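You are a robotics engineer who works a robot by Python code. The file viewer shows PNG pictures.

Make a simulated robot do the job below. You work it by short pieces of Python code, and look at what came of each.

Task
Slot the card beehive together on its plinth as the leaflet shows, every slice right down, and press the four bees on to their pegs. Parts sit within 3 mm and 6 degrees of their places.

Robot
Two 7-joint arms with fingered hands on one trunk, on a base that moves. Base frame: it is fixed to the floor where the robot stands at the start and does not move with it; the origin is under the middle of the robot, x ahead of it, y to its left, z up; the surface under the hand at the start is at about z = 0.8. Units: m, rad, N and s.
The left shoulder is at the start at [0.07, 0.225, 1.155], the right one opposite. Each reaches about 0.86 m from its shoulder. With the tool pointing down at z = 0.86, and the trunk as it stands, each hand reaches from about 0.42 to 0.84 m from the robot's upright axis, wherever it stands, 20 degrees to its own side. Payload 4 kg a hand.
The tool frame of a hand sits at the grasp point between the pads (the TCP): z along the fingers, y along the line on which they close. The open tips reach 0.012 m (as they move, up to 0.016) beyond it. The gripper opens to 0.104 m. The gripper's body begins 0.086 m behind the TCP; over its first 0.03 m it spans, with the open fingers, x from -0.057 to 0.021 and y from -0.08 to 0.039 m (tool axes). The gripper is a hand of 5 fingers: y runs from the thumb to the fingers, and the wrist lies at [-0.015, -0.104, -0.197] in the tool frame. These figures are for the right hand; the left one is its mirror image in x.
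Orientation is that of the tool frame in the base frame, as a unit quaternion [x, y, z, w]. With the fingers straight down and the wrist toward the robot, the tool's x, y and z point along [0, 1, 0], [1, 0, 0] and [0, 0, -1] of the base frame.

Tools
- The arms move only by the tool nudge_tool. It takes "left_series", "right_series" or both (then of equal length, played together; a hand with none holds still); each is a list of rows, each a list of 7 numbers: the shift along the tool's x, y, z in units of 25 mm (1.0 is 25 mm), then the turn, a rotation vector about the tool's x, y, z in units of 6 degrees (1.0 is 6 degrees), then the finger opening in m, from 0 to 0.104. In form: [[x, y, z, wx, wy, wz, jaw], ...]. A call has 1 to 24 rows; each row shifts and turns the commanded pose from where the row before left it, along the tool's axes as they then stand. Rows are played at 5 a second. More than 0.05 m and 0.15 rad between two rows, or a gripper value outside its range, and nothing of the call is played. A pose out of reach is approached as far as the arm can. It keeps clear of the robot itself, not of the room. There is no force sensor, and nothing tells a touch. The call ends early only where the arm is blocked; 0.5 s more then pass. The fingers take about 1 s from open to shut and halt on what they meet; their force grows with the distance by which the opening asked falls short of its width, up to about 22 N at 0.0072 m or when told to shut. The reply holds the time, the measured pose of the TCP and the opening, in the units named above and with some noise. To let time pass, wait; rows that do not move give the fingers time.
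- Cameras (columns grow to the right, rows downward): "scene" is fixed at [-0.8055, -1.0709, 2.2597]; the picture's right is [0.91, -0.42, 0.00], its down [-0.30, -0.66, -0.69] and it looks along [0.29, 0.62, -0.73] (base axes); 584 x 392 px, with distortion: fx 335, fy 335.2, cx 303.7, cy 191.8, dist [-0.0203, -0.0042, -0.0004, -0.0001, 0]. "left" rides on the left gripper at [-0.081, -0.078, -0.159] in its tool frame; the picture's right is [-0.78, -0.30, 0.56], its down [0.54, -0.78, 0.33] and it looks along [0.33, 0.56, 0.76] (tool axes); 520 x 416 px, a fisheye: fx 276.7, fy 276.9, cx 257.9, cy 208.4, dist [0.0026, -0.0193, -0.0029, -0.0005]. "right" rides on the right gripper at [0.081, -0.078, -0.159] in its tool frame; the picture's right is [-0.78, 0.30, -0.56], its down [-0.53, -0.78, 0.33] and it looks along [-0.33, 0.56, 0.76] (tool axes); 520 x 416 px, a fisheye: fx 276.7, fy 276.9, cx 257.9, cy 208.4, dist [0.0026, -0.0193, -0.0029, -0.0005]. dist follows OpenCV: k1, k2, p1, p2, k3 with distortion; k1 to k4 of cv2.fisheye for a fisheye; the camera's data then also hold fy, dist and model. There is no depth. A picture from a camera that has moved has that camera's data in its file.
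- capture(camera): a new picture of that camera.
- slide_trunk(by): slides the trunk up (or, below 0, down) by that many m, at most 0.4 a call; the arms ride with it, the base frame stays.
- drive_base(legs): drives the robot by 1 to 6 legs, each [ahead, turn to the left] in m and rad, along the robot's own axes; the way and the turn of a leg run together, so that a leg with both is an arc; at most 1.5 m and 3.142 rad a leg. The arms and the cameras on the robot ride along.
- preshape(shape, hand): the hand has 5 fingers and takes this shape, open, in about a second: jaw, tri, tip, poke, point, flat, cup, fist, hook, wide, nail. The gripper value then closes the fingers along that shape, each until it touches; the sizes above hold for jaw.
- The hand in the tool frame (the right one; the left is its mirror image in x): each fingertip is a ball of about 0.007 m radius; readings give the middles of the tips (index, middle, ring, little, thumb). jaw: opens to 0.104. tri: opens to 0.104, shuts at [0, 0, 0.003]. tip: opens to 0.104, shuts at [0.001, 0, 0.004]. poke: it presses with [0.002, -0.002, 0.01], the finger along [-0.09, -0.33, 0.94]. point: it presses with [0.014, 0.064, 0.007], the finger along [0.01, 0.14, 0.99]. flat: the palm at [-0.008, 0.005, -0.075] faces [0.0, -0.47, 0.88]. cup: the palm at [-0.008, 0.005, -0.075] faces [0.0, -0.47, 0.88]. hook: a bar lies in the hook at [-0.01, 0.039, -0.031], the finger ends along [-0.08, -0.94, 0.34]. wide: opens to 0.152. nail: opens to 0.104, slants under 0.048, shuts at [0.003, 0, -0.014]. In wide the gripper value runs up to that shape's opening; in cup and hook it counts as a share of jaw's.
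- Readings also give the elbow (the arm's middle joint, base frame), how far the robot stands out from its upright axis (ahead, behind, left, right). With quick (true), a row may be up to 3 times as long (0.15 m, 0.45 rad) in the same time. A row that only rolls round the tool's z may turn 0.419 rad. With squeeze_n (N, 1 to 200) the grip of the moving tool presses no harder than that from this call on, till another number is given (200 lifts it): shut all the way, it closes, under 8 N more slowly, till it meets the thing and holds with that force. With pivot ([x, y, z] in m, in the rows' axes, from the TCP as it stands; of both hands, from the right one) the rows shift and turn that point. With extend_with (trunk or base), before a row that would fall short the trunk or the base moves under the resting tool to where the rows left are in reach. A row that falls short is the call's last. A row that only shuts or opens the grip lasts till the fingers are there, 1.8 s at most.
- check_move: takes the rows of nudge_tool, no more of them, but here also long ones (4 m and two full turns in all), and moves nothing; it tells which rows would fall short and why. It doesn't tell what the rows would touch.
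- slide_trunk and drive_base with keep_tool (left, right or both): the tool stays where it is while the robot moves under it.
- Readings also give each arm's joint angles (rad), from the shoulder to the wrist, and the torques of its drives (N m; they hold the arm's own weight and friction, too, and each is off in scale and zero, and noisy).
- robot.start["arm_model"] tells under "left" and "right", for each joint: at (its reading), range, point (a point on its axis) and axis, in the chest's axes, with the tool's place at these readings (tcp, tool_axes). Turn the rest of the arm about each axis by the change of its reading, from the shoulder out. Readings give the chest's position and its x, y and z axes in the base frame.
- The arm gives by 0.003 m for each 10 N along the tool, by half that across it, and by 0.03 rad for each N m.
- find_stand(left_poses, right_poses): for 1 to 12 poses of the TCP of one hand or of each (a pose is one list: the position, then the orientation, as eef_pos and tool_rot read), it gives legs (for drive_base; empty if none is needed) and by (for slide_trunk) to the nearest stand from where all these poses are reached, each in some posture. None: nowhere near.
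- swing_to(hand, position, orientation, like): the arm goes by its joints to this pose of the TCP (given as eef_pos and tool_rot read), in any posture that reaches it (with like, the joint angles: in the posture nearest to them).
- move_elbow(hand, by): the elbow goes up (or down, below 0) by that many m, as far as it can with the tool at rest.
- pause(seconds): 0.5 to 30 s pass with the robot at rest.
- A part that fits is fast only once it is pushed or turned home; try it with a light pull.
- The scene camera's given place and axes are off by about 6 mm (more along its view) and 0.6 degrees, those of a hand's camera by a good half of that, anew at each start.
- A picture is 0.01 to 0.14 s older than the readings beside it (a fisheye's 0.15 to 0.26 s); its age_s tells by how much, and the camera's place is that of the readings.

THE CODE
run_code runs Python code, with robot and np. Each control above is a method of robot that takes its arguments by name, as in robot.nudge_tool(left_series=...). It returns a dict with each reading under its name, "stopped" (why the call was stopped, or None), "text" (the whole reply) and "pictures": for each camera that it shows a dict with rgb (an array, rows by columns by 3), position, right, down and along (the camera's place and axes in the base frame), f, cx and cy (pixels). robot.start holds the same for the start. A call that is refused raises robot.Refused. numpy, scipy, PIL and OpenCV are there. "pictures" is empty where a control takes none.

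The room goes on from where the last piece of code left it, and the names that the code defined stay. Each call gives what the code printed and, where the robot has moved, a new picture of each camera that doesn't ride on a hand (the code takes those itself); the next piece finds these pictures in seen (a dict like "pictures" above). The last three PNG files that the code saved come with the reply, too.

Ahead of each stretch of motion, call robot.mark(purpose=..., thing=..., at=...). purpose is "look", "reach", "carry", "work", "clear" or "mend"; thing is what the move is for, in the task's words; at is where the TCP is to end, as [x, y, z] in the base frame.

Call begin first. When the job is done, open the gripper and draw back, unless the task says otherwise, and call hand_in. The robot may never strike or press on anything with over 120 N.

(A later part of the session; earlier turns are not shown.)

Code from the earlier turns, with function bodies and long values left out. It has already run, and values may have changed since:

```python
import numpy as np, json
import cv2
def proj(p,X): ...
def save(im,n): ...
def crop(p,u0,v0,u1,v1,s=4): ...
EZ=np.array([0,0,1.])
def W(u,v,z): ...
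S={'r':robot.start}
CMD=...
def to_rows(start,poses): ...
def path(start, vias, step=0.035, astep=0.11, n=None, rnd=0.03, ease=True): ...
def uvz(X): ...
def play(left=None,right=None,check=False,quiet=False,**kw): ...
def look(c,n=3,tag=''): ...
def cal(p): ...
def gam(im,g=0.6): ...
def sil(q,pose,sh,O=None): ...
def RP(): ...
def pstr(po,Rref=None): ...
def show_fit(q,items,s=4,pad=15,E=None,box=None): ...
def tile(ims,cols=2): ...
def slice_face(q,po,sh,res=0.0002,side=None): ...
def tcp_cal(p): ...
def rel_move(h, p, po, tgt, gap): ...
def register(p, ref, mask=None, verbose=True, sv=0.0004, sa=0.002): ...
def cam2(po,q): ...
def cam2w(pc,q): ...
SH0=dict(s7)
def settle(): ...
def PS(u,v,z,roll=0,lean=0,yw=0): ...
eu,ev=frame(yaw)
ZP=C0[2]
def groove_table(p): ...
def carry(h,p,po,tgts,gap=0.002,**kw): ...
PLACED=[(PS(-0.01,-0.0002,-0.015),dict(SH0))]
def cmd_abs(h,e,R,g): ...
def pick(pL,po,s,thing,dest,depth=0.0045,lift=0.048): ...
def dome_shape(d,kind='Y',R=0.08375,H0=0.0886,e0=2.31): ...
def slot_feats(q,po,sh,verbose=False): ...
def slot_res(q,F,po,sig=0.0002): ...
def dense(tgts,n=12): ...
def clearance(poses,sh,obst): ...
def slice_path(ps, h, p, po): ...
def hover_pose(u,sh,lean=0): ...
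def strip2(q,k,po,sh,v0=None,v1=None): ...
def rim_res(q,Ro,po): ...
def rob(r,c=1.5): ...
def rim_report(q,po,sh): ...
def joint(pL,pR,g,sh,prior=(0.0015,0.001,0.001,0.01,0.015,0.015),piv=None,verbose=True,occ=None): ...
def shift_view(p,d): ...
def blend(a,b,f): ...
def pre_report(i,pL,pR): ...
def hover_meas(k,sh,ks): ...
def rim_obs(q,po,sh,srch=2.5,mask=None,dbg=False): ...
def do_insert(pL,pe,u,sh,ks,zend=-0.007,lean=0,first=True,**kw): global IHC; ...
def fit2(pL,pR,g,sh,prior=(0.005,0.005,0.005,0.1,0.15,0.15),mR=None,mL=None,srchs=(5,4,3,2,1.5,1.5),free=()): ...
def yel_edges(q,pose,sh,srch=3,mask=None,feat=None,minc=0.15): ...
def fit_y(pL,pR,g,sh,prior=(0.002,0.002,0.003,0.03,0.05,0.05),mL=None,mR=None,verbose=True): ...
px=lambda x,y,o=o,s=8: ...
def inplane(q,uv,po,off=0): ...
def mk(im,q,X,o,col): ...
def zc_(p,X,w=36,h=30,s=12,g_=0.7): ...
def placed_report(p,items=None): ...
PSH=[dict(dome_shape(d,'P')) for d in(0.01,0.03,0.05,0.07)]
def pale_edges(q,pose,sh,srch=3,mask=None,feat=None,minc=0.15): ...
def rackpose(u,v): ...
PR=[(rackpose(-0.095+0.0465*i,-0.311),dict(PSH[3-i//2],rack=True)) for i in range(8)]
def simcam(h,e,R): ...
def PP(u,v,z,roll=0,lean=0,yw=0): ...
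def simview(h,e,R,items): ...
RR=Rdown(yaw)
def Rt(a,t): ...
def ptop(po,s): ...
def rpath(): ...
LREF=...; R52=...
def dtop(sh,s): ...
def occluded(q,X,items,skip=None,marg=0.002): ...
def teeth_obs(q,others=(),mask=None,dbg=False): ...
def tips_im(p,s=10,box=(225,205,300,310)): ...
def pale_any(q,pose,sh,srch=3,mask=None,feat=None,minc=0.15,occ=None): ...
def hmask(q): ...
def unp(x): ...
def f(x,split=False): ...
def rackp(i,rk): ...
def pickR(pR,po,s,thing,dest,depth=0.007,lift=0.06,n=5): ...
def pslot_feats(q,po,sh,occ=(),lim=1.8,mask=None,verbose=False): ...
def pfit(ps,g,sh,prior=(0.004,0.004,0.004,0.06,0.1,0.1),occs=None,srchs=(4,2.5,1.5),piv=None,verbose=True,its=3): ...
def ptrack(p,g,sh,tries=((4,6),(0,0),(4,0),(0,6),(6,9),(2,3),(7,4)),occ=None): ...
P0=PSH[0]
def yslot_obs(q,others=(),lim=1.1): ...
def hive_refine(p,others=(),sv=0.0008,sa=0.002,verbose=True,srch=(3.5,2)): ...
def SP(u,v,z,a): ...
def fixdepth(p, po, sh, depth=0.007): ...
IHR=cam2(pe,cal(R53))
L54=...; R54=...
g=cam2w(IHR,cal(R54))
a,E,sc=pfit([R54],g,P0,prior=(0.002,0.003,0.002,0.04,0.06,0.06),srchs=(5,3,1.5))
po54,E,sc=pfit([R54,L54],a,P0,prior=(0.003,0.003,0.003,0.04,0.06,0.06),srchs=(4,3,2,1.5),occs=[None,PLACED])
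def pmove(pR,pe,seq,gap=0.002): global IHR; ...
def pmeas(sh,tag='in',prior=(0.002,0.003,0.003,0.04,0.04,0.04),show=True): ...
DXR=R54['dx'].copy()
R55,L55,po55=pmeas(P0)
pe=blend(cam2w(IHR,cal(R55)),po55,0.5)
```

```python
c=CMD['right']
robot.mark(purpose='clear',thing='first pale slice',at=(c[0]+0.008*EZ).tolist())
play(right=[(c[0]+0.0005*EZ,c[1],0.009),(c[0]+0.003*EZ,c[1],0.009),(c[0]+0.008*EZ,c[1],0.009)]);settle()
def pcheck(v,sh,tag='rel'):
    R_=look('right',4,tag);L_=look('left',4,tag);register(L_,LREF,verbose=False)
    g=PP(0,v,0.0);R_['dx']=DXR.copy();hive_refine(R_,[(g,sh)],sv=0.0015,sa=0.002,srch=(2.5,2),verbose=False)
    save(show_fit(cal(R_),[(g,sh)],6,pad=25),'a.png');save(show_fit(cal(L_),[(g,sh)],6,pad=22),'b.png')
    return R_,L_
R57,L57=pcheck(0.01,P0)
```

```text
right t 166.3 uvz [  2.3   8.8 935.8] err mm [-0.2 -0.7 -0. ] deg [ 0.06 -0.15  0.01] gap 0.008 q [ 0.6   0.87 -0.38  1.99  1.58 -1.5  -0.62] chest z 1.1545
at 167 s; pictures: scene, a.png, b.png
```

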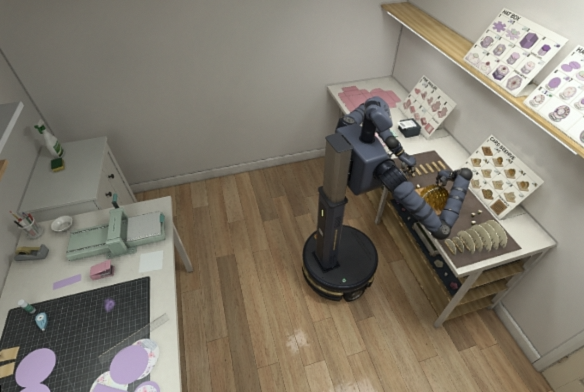

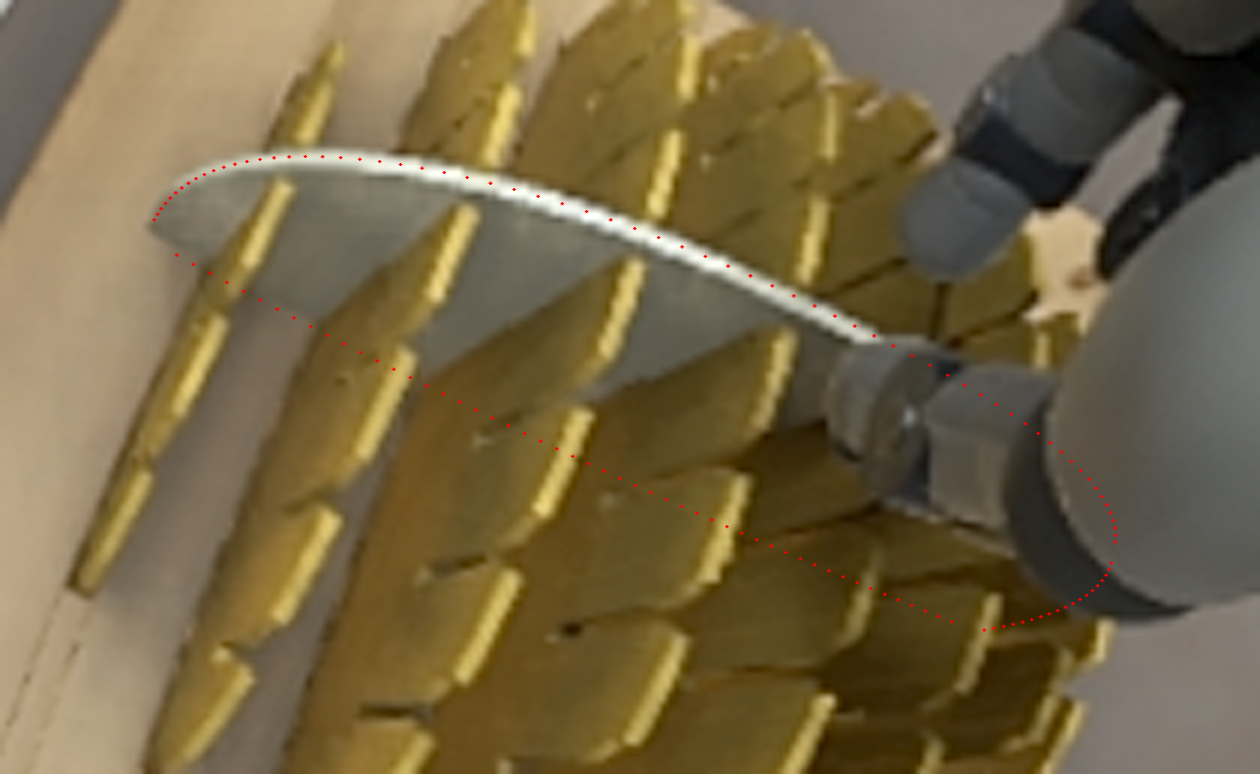

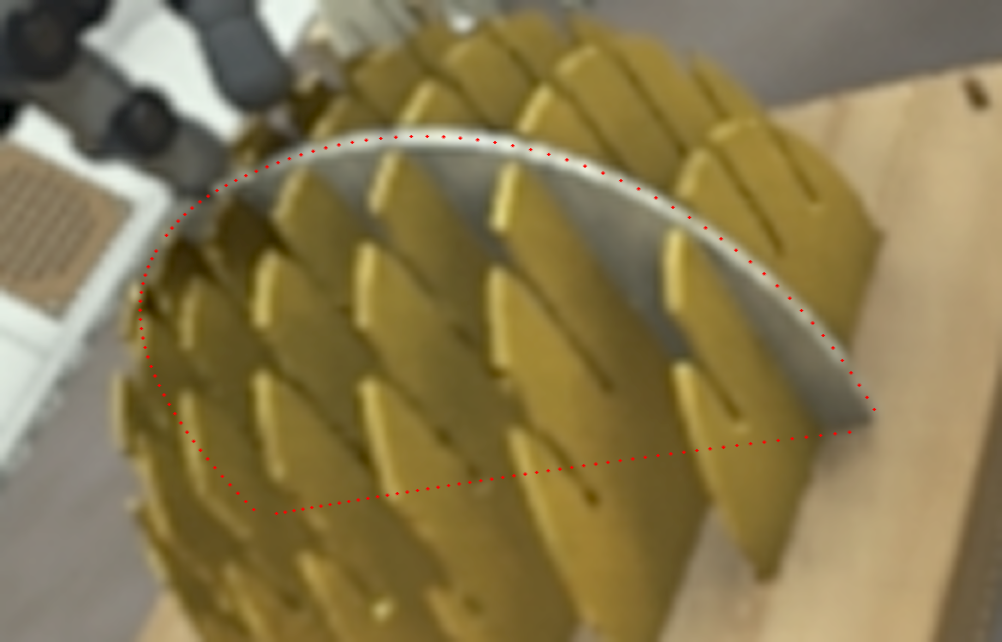

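```python
def pheight(R_,L_,v,sh):
    g=PP(0,v,0.001)
    for ps_ in ([R_],[L_],[R_,L_]):
        po,E,sc=pfit(ps_,g,sh,prior=(0.0003,0.0004,0.004,0.01,0.003,0.003),srchs=(3,2,1.5),occs=[[o for o in PLACED if not(o[1]['kind']!='Y' and abs(uvz(o[0][0])[1]-v)<0.005)]]*len(ps_),piv=np.zeros(3))
    return po,E
po57,E=pheight(R57,L57,0.01,P0)
def rimc(q,po,sh,occ):
    Ro=rim_obs(q,po,sh,3.0,hmask(q));X=po[0]+Ro[:,0:1]*po[1][:,1]+Ro[:,1:2]*po[1][:,2];k=~occluded(q,X,occ,None,0.0);Ro=Ro[k];X=X[k]
    r=rim_res(q,Ro,po);sz=((proj(q,X+0.001*EZ)-proj(q,X))*Ro[:,4:6]).sum(1);sv=((proj(q,X+0.001*ev)-proj(q,X))*Ro[:,4:6]).sum(1)
    return Ro[:,0],r,sz,sv
for nm,R_,L_,po in(('hover',R54,L54,po54),('home',R57,L57,PP(0,0.01,0))):
    A=[];b=[]
    for p in(R_,L_):
        s_,r,sz,sv=rimc(cal(p),po,P0,PLACED);print(nm,p['cam'],len(r),np.round(np.c_[s_*1e3,-r/sz][::3].T,1));A.append(np.c_[sz,sv]);b.append(-r)
    print(np.linalg.lstsq(np.vstack(A),np.concatenate(b),rcond=None)[0].round(2))
save(tile([slice_face(cal(L57),PP(0,0.01,0),P0),slice_face(cal(R57),PP(0,0.01,0),P0)]),'a.png')
```

```text
pfit uvz [-3.1000e-01  1.0130e+01  8.2728e+02] rot(u,v,z) [-0.01  0.58 -0.17] [[82.7, 9.9, 0.1], [-83.4, 10.4, 1.8]] [(45, 0.64), 0] moved [ 0.1  0.3 -0.1] [ 0.6  0.  -0.2]
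pfit uvz [-2.2000e-01  9.9000e+00  8.2763e+02] rot(u,v,z) [ 0.02 -0.03  0.05] [[82.8, 10.0, 1.3], [-83.3, 9.8, 1.3]] [(51, 0.61), 0] moved [-0.1  0.2  0.3] [-0.  -0.   0.1]
pfit uvz [-4.6000e-01  9.9800e+00  8.2769e+02] rot(u,v,z) [ 0.    0.55 -0.07] [[82.6, 9.9, 0.6], [-83.5, 10.1, 2.2]] [(45, 0.67), 0, (51, 0.58), 0] moved [-0.   0.5  0.4] [ 0.5 -0.  -0.1]
hover right 39 [[78.2 76.1 73.4 69.  65.2 61.  56.3 51.3 46.  40.4 34.7 28.8 22.9]
 [ 1.2  0.8  0.3  0.3  0.6  0.5  0.8  0.8  0.5  0.6  0.5  0.5  0.1]]
hover left 38 [[82.2 81.3 80.  77.6 75.2 72.4 69.  65.2 61.  56.3 51.3 46.  38.5]
 [15.6  8.   8.8  2.5  1.5  1.2  0.8  0.6  0.5  0.4  0.4  0.3  0.2]]
[ 0.71 -0.15]
home right 49 [[78.2 76.1 73.4 70.2 66.6 62.5 57.9 53.  47.8 42.3 36.6 30.8 24.9 18.9
  12.9  6.9  1. ]
 [ 3.8  2.8  2.4  2.6  2.9  2.2  2.8  2.9  2.6  2.7  2.1  2.   1.9  1.8
   1.3  1.4  1.1]]
home left 60 [[82.2 81.3 80.  78.2 76.1 73.4 70.2 66.6 62.5 57.9 53.  47.8 42.3 36.6
  30.8 24.9 18.9 12.9  6.9  1. ]
 [ 6.7  4.1  2.2  1.3  0.4  0.8  0.8  0.8  0.9  1.   1.   1.3  1.1  1.
   0.8  0.8  0.7  0.4  0.5  0.2]]
[1.14 0.36]
at 167 s; pictures: a.png
```

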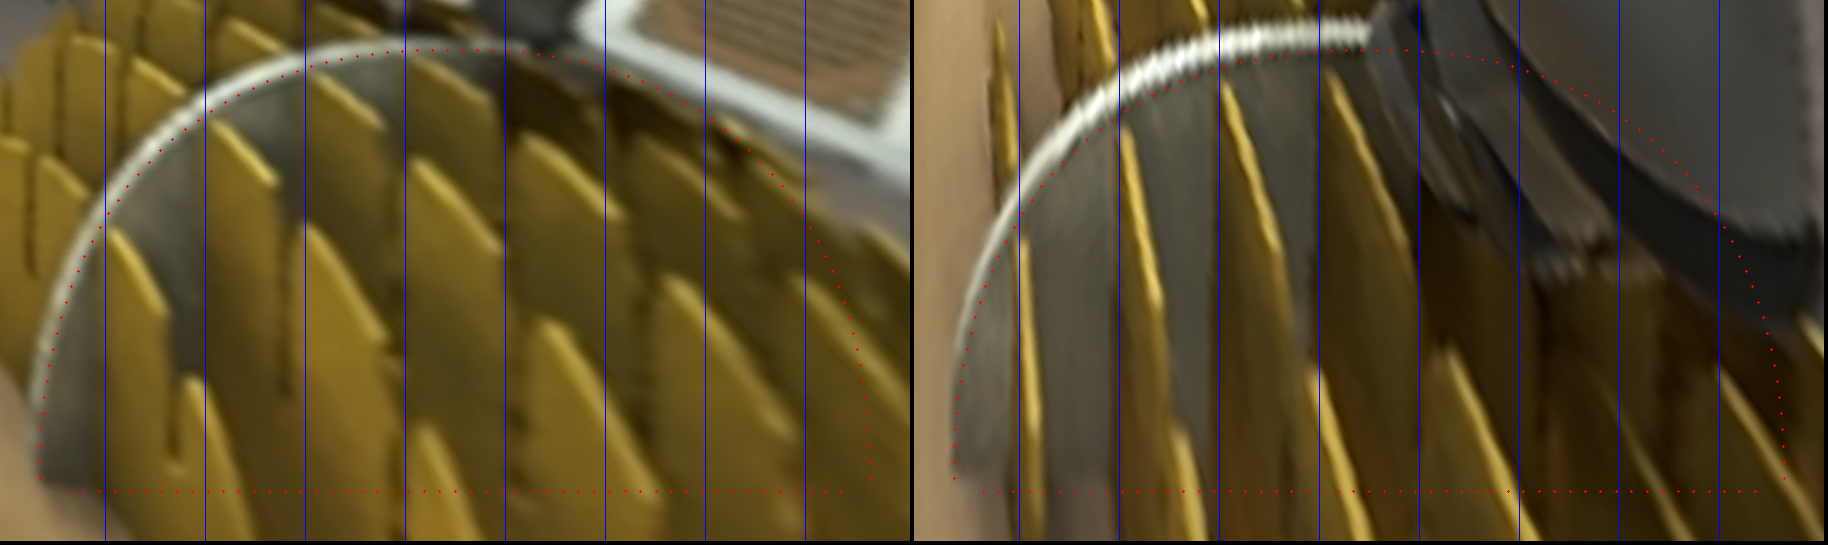

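```python
e,R=tcp_cal(R57);th=e+R@(np.array(S['r']['right_fingertips'][4])+[0.001,-0.0008,0]);print(uvz(e),uvz(th))
tgt=W(0,0.01,ZP+0.0885+0.007);d=tgt-th;print(d@RP())
robot.mark(purpose='work',thing='first pale slice',at=(e+d-0.003*EZ).tolist())
c=CMD['right'];dh=d*[1,1,0]
play(right=[(c[0]+0.6*dh+0.3*d[2]*EZ,c[1],0.009),(c[0]+d+0.002*EZ,c[1],0.009),(c[0]+d-0.001*EZ,c[1],0.009),(c[0]+d-0.004*EZ,c[1],0.009)]);settle()
print(S['r']['right_fingertips'][4],S['r']['right_joint torques'])
L58=look('left',5,'press');register(L58,LREF);R58=look('right',3,'press')
for p in(L57,L58):
    s_,r,sz,sv=rimc(cal(p),PP(0,0.01,0),P0,PLACED);k=(s_>0.025)&(s_<0.07);print(np.median((-r/sz)[k]).round(2))
save(tile([show_fit(cal(p),[(PP(0,0.01,0),P0)],6,pad=30) for p in(L57,L58)]),'a.png')
```

```text
[2.62829079e-04 1.12040518e-02 9.34068127e-01] [-0.0020917  -0.00144084  0.9301793 ]
[ 0.0020917   0.01144084 -0.00834501]
right t 167.8 uvz [  5.4  21.2 926.9] err mm [1.  0.1 3.4] deg [ 0.05 -0.26 -0.1 ] gap 0.0083 q [ 0.6   0.84 -0.41  1.98  1.54 -1.49 -0.62] chest z 1.1538
[-0.0003, -0.0106, 0.0018] [8.4, 6.1, 3.85, 1.54, -0.03, 0.57, -0.06]
  reg 668 [ 0.71  0.06 -1.17] [ 0.034 -0.025  0.033] med 0.068
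0.91
0.02
at 168 s; pictures: scene
```

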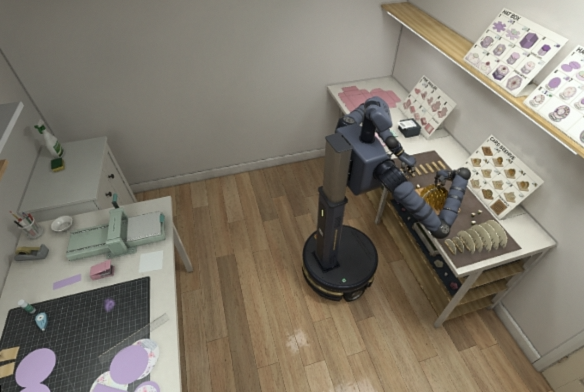

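```python
PLACED.append((PP(0,0.01,0),P0))
def go_next(i,thing,nextthing,gap=0.009,zc=0.96):
    c=CMD['right'];d=uvz(c[0]);top=ptop(*PR[i])
    robot.mark(purpose='clear',thing=thing,at=(c[0]+0.03*EZ).tolist())
    z1=max(d[2]+0.02,0.945)
    vias=[(c[0]+(z1-d[2])*EZ,c[1],gap+0.002),cmd_abs('right',W(d[0]+(top[0]-d[0])*0.45,-0.15,zc),Rt(45,0),0.016),cmd_abs('right',W(top[0]*0.95,-0.295,max(top[2]+0.04,0.93) if i>1 else top[2]+0.05),Rt(4,0),0.018),cmd_abs('right',W(top[0]+0.001,top[1]-0.0005,top[2]+0.02),RR,0.018)]
    ps=path(c,vias,rnd=0.025,step=0.038,astep=0.13)
    r=robot.check_move(right_series=to_rows(c,ps))
    if 'every row' not in r['text']: print(r['text']);return None,None
    robot.mark(purpose='reach',thing=nextthing,at=W(top[0]+0.001,top[1],top[2]-0.007).tolist())
    play(right=ps);settle()
    R_=look('right',4,'pre');L_=look('left',5,'pre');register(L_,LREF,verbose=False)
    return R_,L_
def rack_fit(R_,i):
    R_['dx']=R52['dx'].copy();q=cal(R_)
    po,E,sc=pfit([R_],PR[i][0],PR[i][1],prior=(0.002,0.002,0.0005,0.003,0.012,0.01),srchs=(3,2,1.5),occs=[PR[:i]]);print(ptop(po,PR[i][1]),ptop(*PR[i]),uvz(tcp_cal(R_)[0]))
    save(show_fit(q,[(po,PR[i][1])],5,E=E[0]),'b.png');return po
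def pale_report(L_):
    for po,sh in PLACED:
        if sh['kind']=='Y': continue
        s_,r,sz,sv=rimc(cal(L_),po,sh,[o for o in PLACED if o[0] is not po]);k=(s_>0.0)&(s_<sh['w']*0.8)
        print('  pale',round(uvz(po[0])[1]*1e3),k.sum(),np.median((-r/sz)[k]).round(2) if k.sum() else '')
    save(show_fit(cal(L_),[o for o in PLACED if o[1]['kind']!='Y'],6,box=(220,45,385,200)),'a.png')
R59,L59=go_next(6,'first pale slice','second pale slice')
pale_report(L59);po59=rack_fit(R59,6)
```

```text
right t 171.7 uvz [ 181.4 -312.8  913.8] err mm [-1.2 -0.8 -1.8] deg [-0.12  0.08  0.09] gap 0.0162 q [ 0.6   1.06 -0.25  1.38  1.01 -1.22  0.08] chest z 1.1541
  pale 10 36 0.87
pfit uvz [ 181.35 -311.33  807.25] rot(u,v,z) [ 0.05 -0.34  0.29] [[181.8, -394.4, -19.2], [180.9, -228.3, -19.0]] [(55, 0.48), (8, 0.59)] moved [-0.6 -0.5  0.3] [ 0.1 -0.3  0.2]
[ 0.18081939 -0.31141005  0.8955091 ] [ 0.18151018 -0.31085405  0.89516746] [ 0.1824239  -0.31232647  0.91318982]
at 172 s; pictures: scene, a.png, b.png
```

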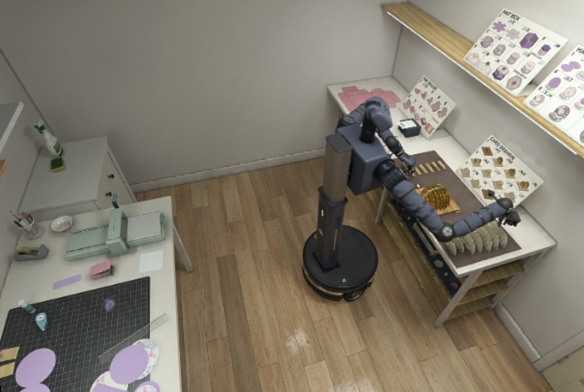

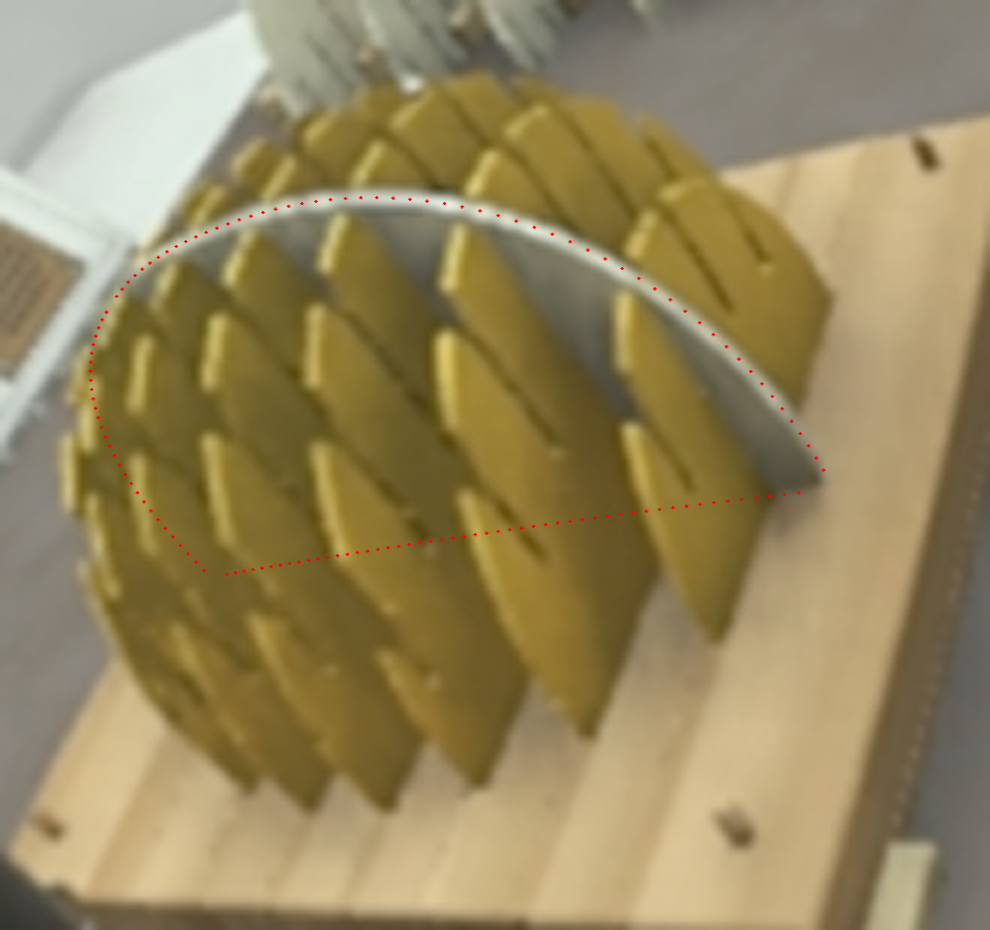

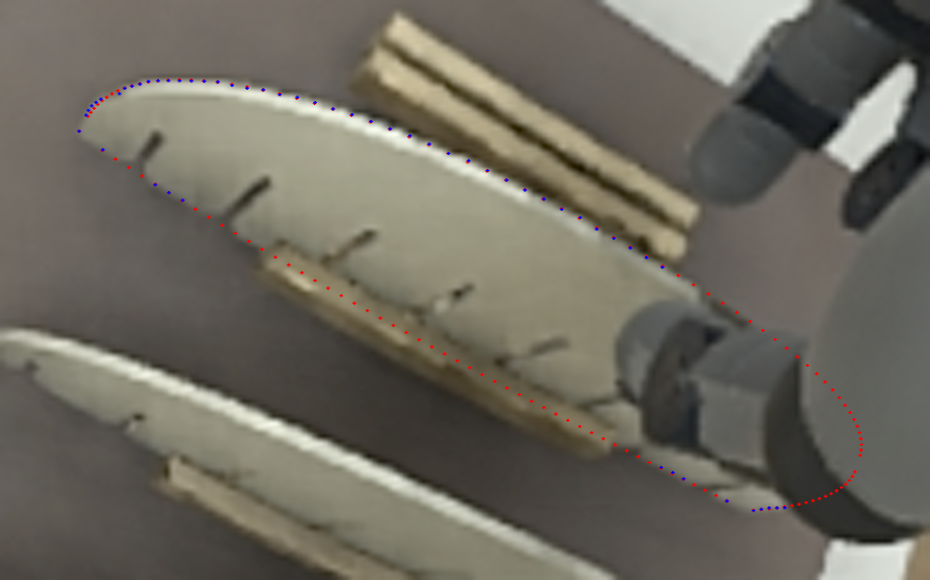

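```python
def hover_z(v):  # bottom edge height for the hover over plane v
    return float(dtop(SH0,np.array(abs(v)-0.004)))-0.015+0.009
def pale_fetch(R_,po,i,v,thing,depth=0.007):
    global IHR
    sh=PSH[3-i//2];H=sh['k']*sh['w']
    Rl,g=pickR(R_,po,PR[i][1],thing,W(0,v,ZP+0.019+H-depth),depth=depth,lift=0.06)
    Rl['dx']=R52['dx'].copy()
    p1,E,sc=ptrack(Rl,g,sh);save(show_fit(cal(Rl),[(p1,sh)],5,E=E[0]),'c.png')
    if sc<25: print('poor track',sc);return Rl,p1,None
    return Rl,fixdepth(Rl,p1,sh,depth),True
def pale_carry(Rl,pe,i,v,zc=None):
    global IHR
    sh=PSH[3-i//2];u0=uvz(pe[0])[0];IHR=cam2(pe,cal(Rl));hz=hover_z(v)
    ztop=max([ptop(*PR[j])[2] for j in range(i)]+[0.86])
    zc=zc or (0.94 if v>-0.04 else max(ZP+hz+0.025,0.915))
    tg=[SP(u0-0.002,-0.295,max(ztop+0.022,uvz(pe[0])[2]+0.01),8),SP(u0*0.58,-0.175+min(v,0)*0.3,zc+0.003,50),SP(0.012*np.sign(u0),v-0.022,zc,88),(lambda p:(p[0]+0.0022*eu-0.0012*ev+0.001*EZ,p[1]))(PP(0,v,hz))]
    ps=carry('right',Rl,pe,tg,rnd=0.028,step=0.036,astep=0.125);sp=slice_path(ps,'right',Rl,pe)
    c1,c2=clearance(sp,sh,PR[:i]) if i else (1,),clearance(sp,sh,PLACED);print(len(ps),c1,c2)
    r=robot.check_move(right_series=to_rows(CMD['right'],ps))
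    if 'every row' not in r['text'] or c1[0]<0.012 or c2[0]<0.006: print(r['text']);return None
    play(right=ps);settle()
    return pmeas(sh,'hover',prior=(0.002,0.003,0.003,0.04,0.06,0.06))
R60,pe,ok=pale_fetch(R59,po59,6,-0.01,'second pale slice')
if ok: R61,L61,po61=pale_carry(R60,pe,6,-0.01)
```

```text
[0.0007, 0.0065, 0.0034] [-0.0002, -0.0073, 0.0024] 0.0
right t 175.6 uvz [ 182.8 -313.1  948.3] err mm [ 0.5 -1.7 -2.6] deg [0.05 0.37 0.01] gap 0.0 q [ 0.68  1.07 -0.25  1.38  1.02 -1.31  0.09] chest z 1.154
pfit uvz [ 171.22 -311.55  869.43] rot(u,v,z) [0.84 6.8  5.07] [[178.5, -394.3, 41.4], [164.0, -228.8, 44.7]] [(54, 0.51), (10, 0.62)] moved [-0.  -0.1  0.1] [0.1 0.  0. ]
16 (np.float64(0.0282400901857808), (1, 5)) (np.float64(0.00961710886969025), (63, 0))
right t 179.6 uvz [   2.1   -9.7 1006.3] err mm [ 1.  -1.2 -1.6] deg [0.23 0.09 0.04] gap 0.0 q [ 0.7   0.92 -0.29  1.99  1.72 -1.57 -0.55] chest z 1.1541
  hive right [-1.64 -1.1  -0.7 ] [0.08  0.033 0.003] [(22, 0.44), (112, 0.67), (66, 0.91), (8, 0.55)] slots [np.float64(0.5), np.float64(0.7), np.float64(0.4), np.float64(0.3), np.float64(-2.7), np.float64(0.5), np.float64(1.7), np.float64(1.4)]
pred uvz [ 2.200e-01 -8.520e+00  9.254e+02] rot(u,v,z) [ 0.45 -0.09 -0.14]
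pfit uvz [  1.11  -8.   922.82] rot(u,v,z) [-0.19 -0.78 -0.61] [[84.1, -8.9, 97.6], [-81.9, -7.1, 95.4]] [(62, 0.61), (10, 0.83), (32, 0.89), (14, 0.41)] moved [ 1.4  0.1 -2.6] [-0.7  0.6 -0.5]
at 180 s; pictures: scene, c.png, a.png, b.png
```

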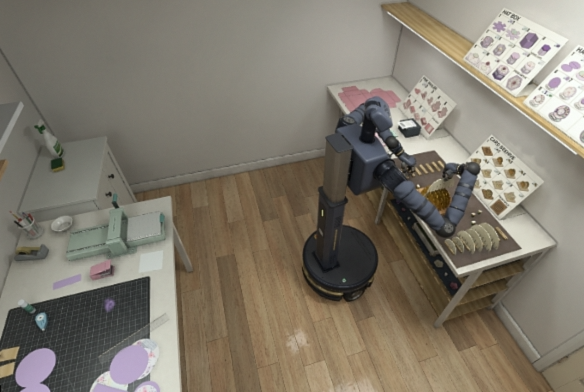

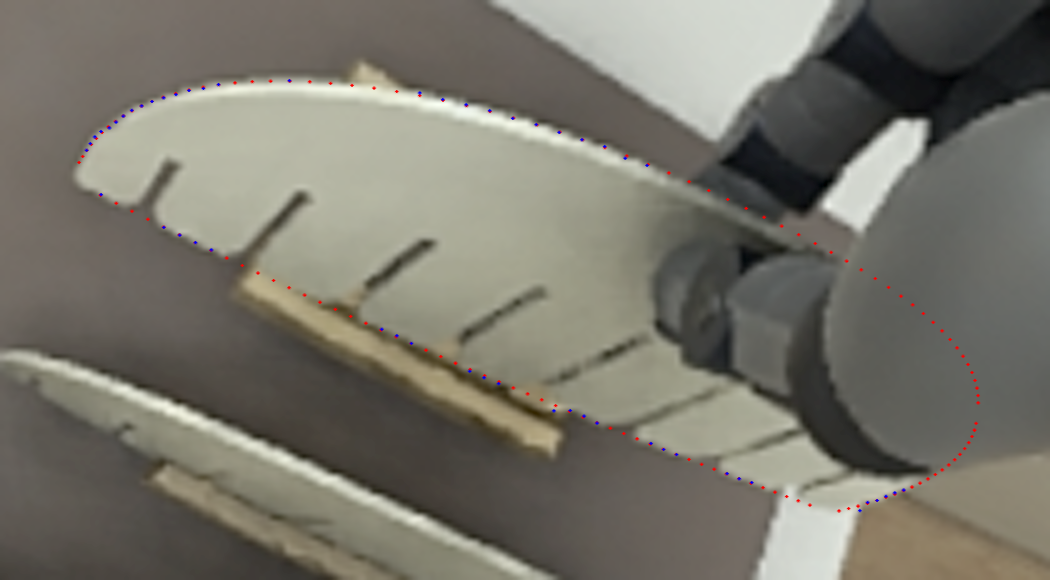

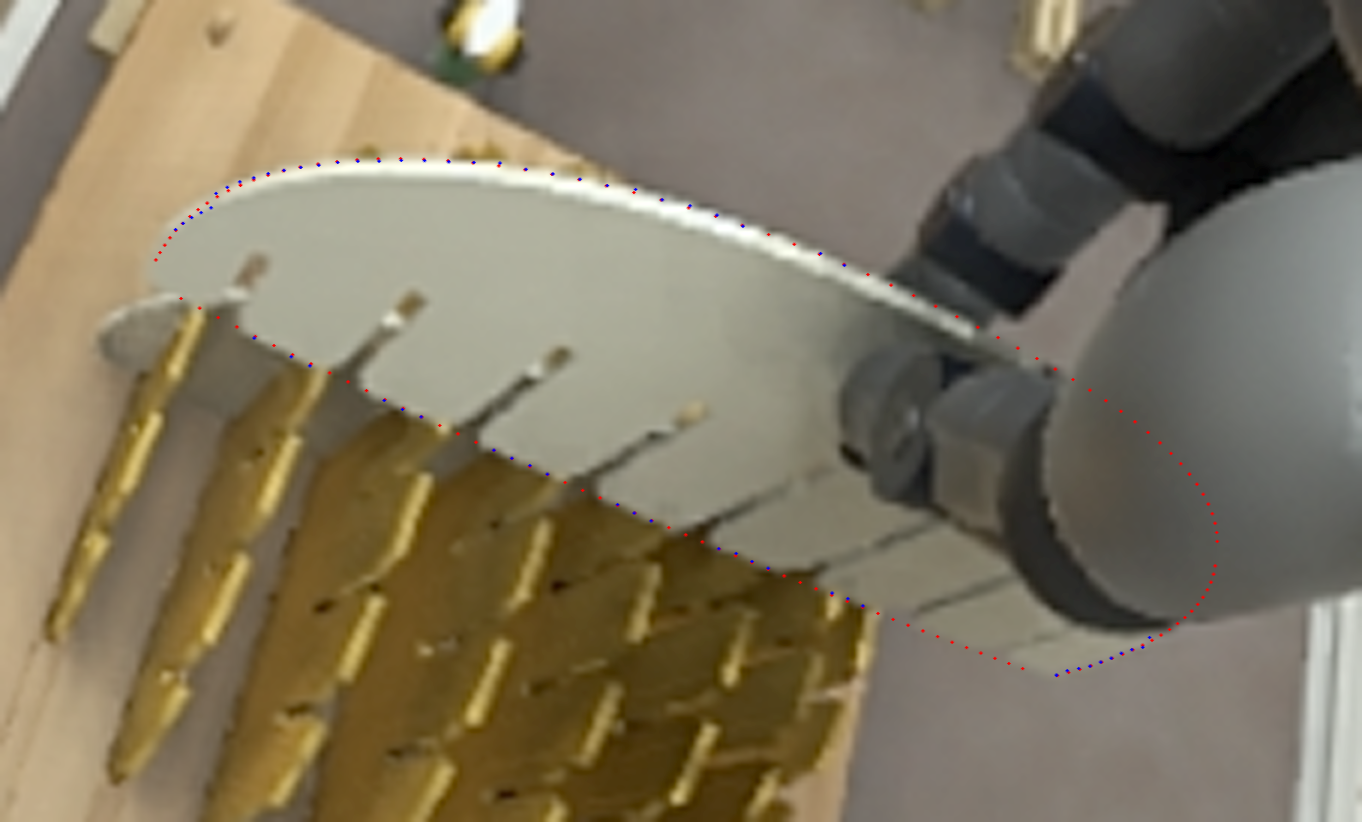

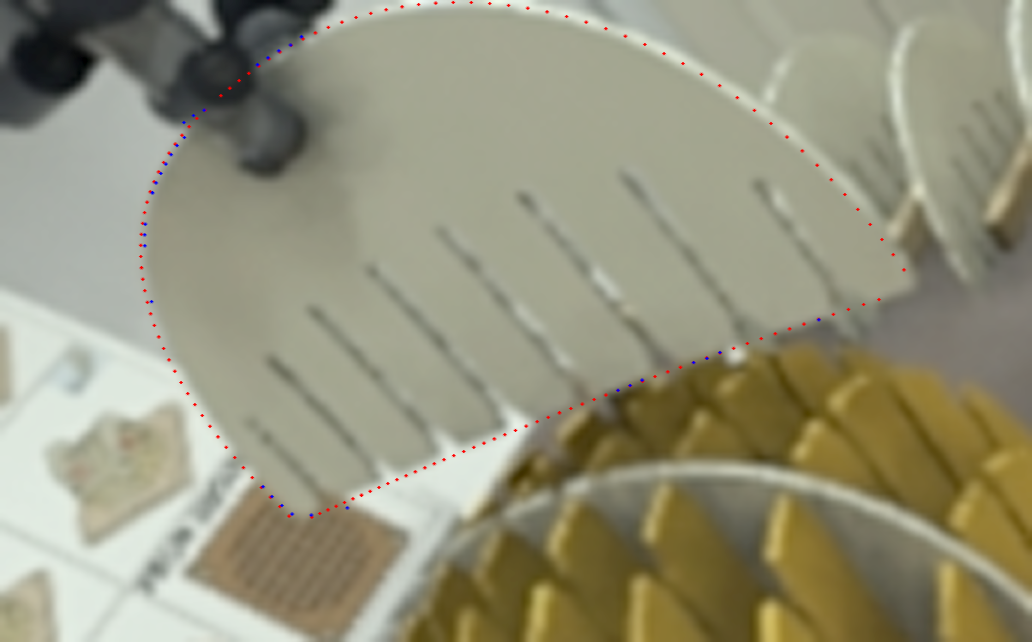

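```python
a,E,sc=pfit([R61],po61,P0,prior=(0.002,0.003,0.001,0.04,0.06,0.06),srchs=(3,2,1.5))
b,E,sc=pfit([L61],po61,P0,prior=(0.002,0.003,0.001,0.04,0.06,0.06),srchs=(3,2,1.5),occs=[PLACED])
def show_hive(p,others=(),s=6,box=None):
    q=cal(p);items=PLACED+list(others);U=[]
    for j,(po,sh) in enumerate(items):
        X,uv,_,_=sil(q,po,sh);U.append(uv[~occluded(q,X,items,j,0.0)&(X[:,2]>ZP-0.0005)])
    A=np.vstack(U);u0,v0=np.maximum(A.min(0).astype(int)-8,0);u1,v1=A.max(0).astype(int)+8
    if box: u0,v0,u1,v1=box
    im=gam(crop(q,u0,v0,u1,v1,s),0.75)
    for a in A: cv2.circle(im,tuple(np.round(((a-[u0,v0]+0.5)*s-0.5)*16).astype(int).tolist()),16,(255,0,0),-1,cv2.LINE_AA,4)
    return im
save(show_hive(R61,[(po61,P0)]),'a.png')
```

```text
pfit uvz [-3.2000e-01 -9.3000e+00  9.2614e+02] rot(u,v,z) [0.1  0.25 0.02] [[82.7, -9.3, 99.4], [-83.4, -9.3, 100.2]] [(62, 0.53), (10, 0.63)] moved [-1.7 -0.   3.3] [ 1.  -0.3  0.6]
pfit uvz [-8.6000e-01 -5.8700e+00  9.2295e+02] rot(u,v,z) [ 0.97  0.59 -1.17] [[82.2, -7.6, 95.7], [-83.9, -4.2, 97.5]] [(32, 0.58), (14, 0.5)] moved [0.5 0.1 0.1] [ 1.4 -1.1 -0.6]
at 180 s; pictures: a.png
```

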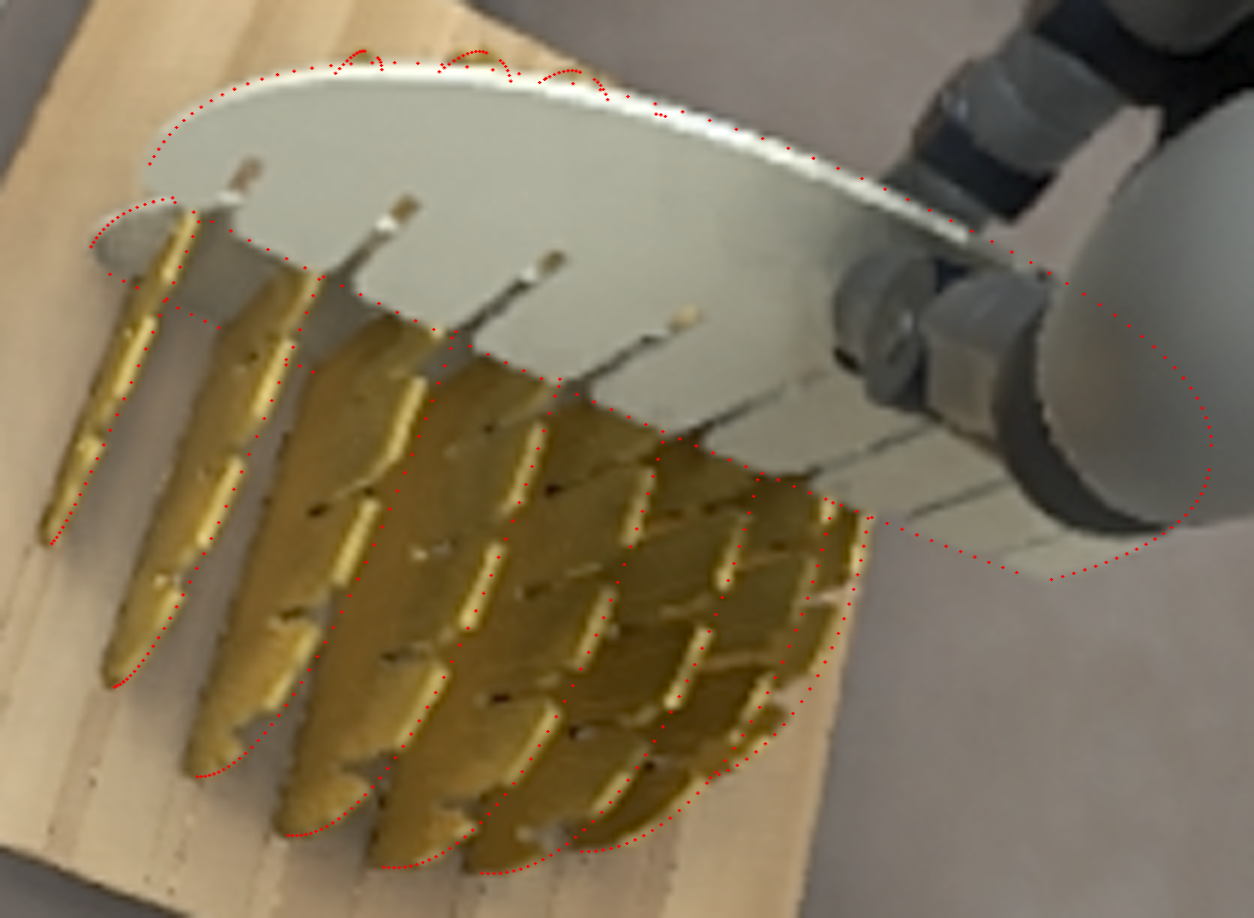

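```python
for j,(po,sh) in enumerate(PLACED):
    if sh['kind']=='Y': PLACED[j]=(PS(round(uvz(po[0])[0]/0.01)*0.01,0,-0.015),sh)
hive_refine(R61,[(po61,P0)],sv=0.0015,sa=0.002,srch=(2.5,2))
po61,E,sc=pfit([R61,L61],po61,P0,prior=(0.003,0.003,0.003,0.04,0.06,0.06),srchs=(3,2,1.5),occs=[None,PLACED])
def pale_down1(R_,pe,v):
    h=hover_z(v)-0.009;zs=(h+0.009-0.0)*0+h*0.5+0.0035
    zz=[h+0.003,h-0.0005,h-0.005]+list(np.linspace(h-0.005,zs,max(3,int((h-0.005-zs)/0.008)+2))[1:])
    pmove(R_,pe,[blend(pe,PP(0,v,h+0.004),0.65)]+[PP(0,v,z) for z in zz]);return zs
pale_down1(R61,po61,-0.01)
R62,L62,po62=pmeas(P0)
```

```text
hive right [-2.18 -1.58 -0.68] [ 0.015  0.111 -0.028] [(22, 0.32), (109, 0.32), (60, 0.83), (8, 0.55)] slots [np.float64(0.4), np.float64(0.6), np.float64(0.3), np.float64(0.2), np.float64(-2.8), np.float64(0.2), np.float64(1.1)]
pfit uvz [  0.93  -7.88 922.77] rot(u,v,z) [-0.24 -0.7  -0.63] [[84.0, -8.8, 97.5], [-82.1, -7.0, 95.4]] [(60, 0.6), (10, 0.76), (30, 0.93), (14, 0.44)] moved [ 0.2  0.1 -0. ] [ 0.1  0.1 -0. ]
right t 182.4 uvz [ 9.000e-01 -1.190e+01  9.572e+02] err mm [-0.3 -0.8 -1.9] deg [ 0.04 -0.26 -0.22] gap 0.0 q [ 0.55  0.93 -0.28  1.99  1.68 -1.49 -0.65] chest z 1.154
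  hive right [-3.28 -0.75  1.82] [ 0.028 -0.014  0.008] [(13, 0.16), (121, 0.43), (112, 0.63), (9, 0.62)] slots [np.float64(0.1), np.float64(0.8), np.float64(0.0), np.float64(0.1), np.float64(-1.6), np.float64(0.0), np.float64(0.5)]
pred uvz [ 5.5000e-01 -1.0490e+01  8.7311e+02] rot(u,v,z) [-0.1  -0.13 -0.16]
pfit uvz [ -1.5   -8.61 873.  ] rot(u,v,z) [ 1.29  1.69 -0.76] [[81.5, -9.7, 44.2], [-84.5, -7.5, 49.1]] [(45, 0.54), (2, 0.75), (35, 0.45), 0] moved [-0.  -0.4 -0.2] [ 1.8 -1.4 -0.6]
at 183 s; pictures: scene, a.png, b.png
```

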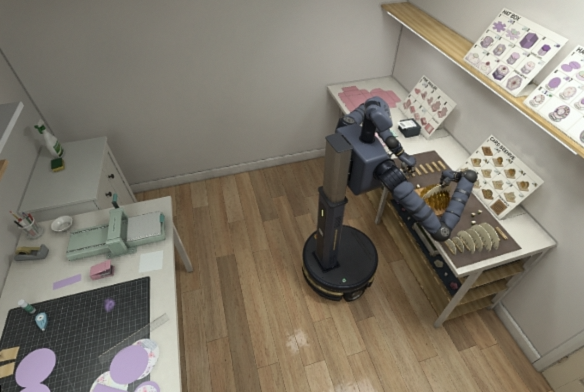

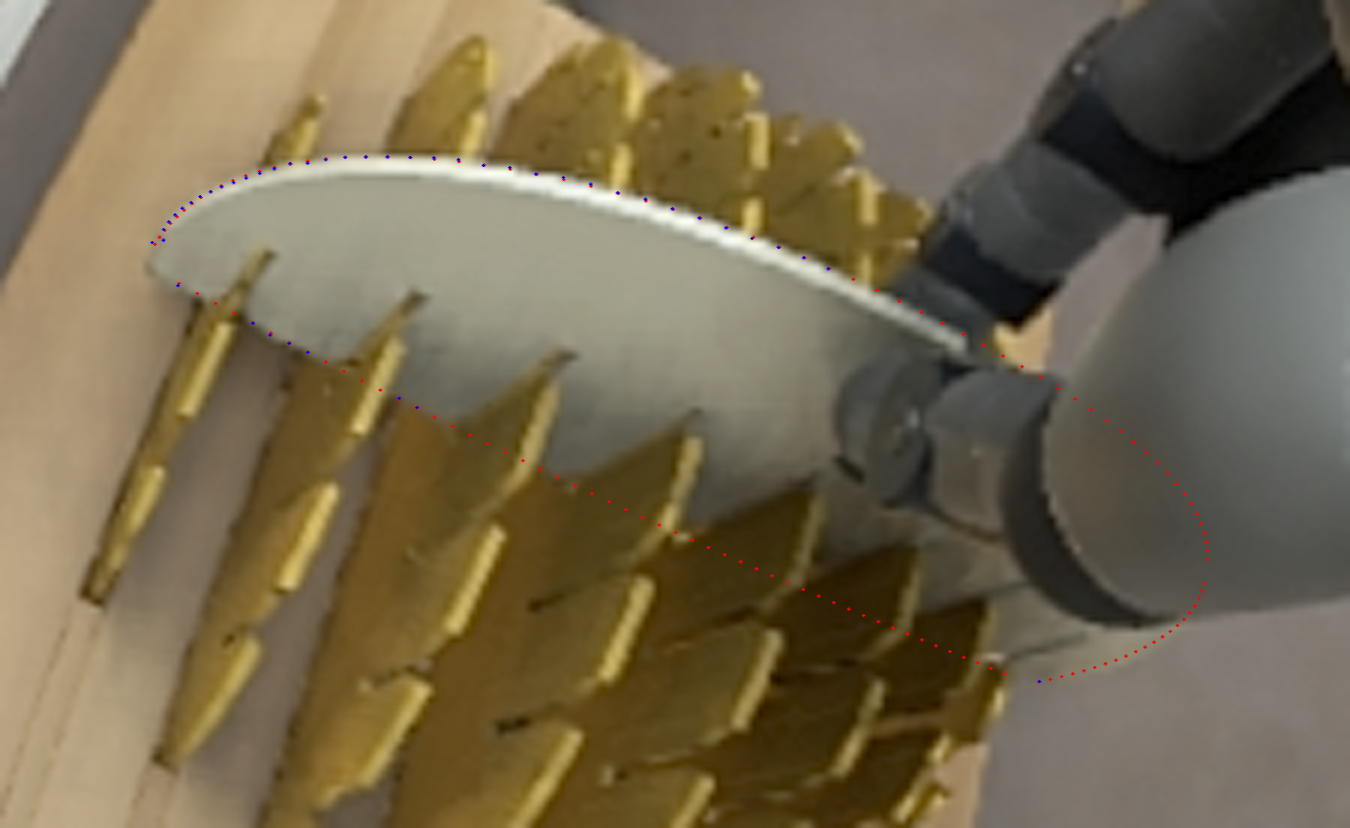

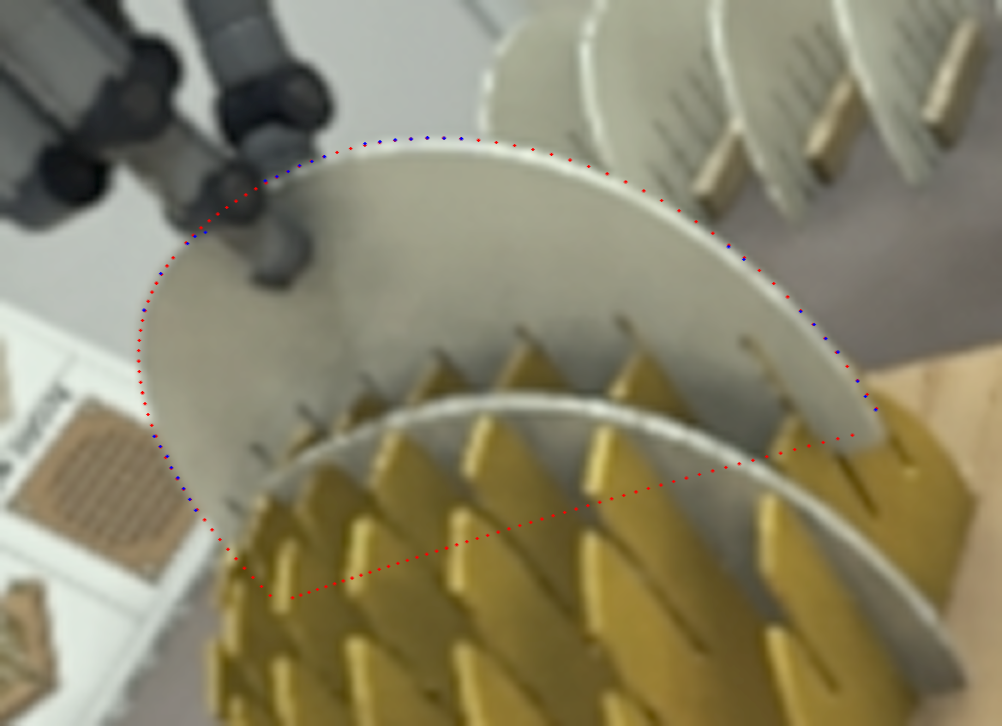

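```python
def pale_down2(R_,pe,v,zend=0.019):
    z0=uvz(pe[0])[2]-ZP;n=max(3,int(round((z0-zend)/0.0048))+1)
    zz=z0+(zend-z0)*np.cumsum([0.55,0.75]+[1]*(n-3)+[0.8])/(2.1+n-3)
    pmove(R_,pe,[PP(0,v,z) for z in zz])
pe=blend(cam2w(IHR,cal(R62)),po62,0.25)
pale_down2(R62,pe,-0.01)
R63,L63,po63=pmeas(P0,prior=(0.002,0.002,0.004,0.01,0.02,0.02))
```

```text
right t 184.7 uvz [  1.3 -10.8 929.9] err mm [ 0.7 -0.2 -1.4] deg [ 0.23  0.12 -0.07] gap 0.0 q [ 0.49  0.92 -0.29  1.98  1.65 -1.46 -0.7 ] chest z 1.154
  hive right [-1.14 -0.56  0.42] [ 0.091 -0.155  0.193] [(12, 0.54), (142, 0.4), (100, 0.58), (10, 0.61)] slots [np.float64(-0.0), np.float64(0.5), np.float64(-0.0), np.float64(-1.3), np.float64(0.0), np.float64(0.7)]
pred uvz [-2.5000e-01 -9.8500e+00  8.4589e+02] rot(u,v,z) [0.33 0.56 0.21]
pfit uvz [ -1.25  -8.21 846.06] rot(u,v,z) [0.97 0.64 1.17] [[81.8, -6.5, 18.8], [-84.3, -9.9, 20.6]] [(21, 0.81), 0, (29, 0.79), 0] moved [0.8 0.9 0.1] [ 0.1 -0.6  1. ]
at 185 s; pictures: scene, a.png, b.png
```

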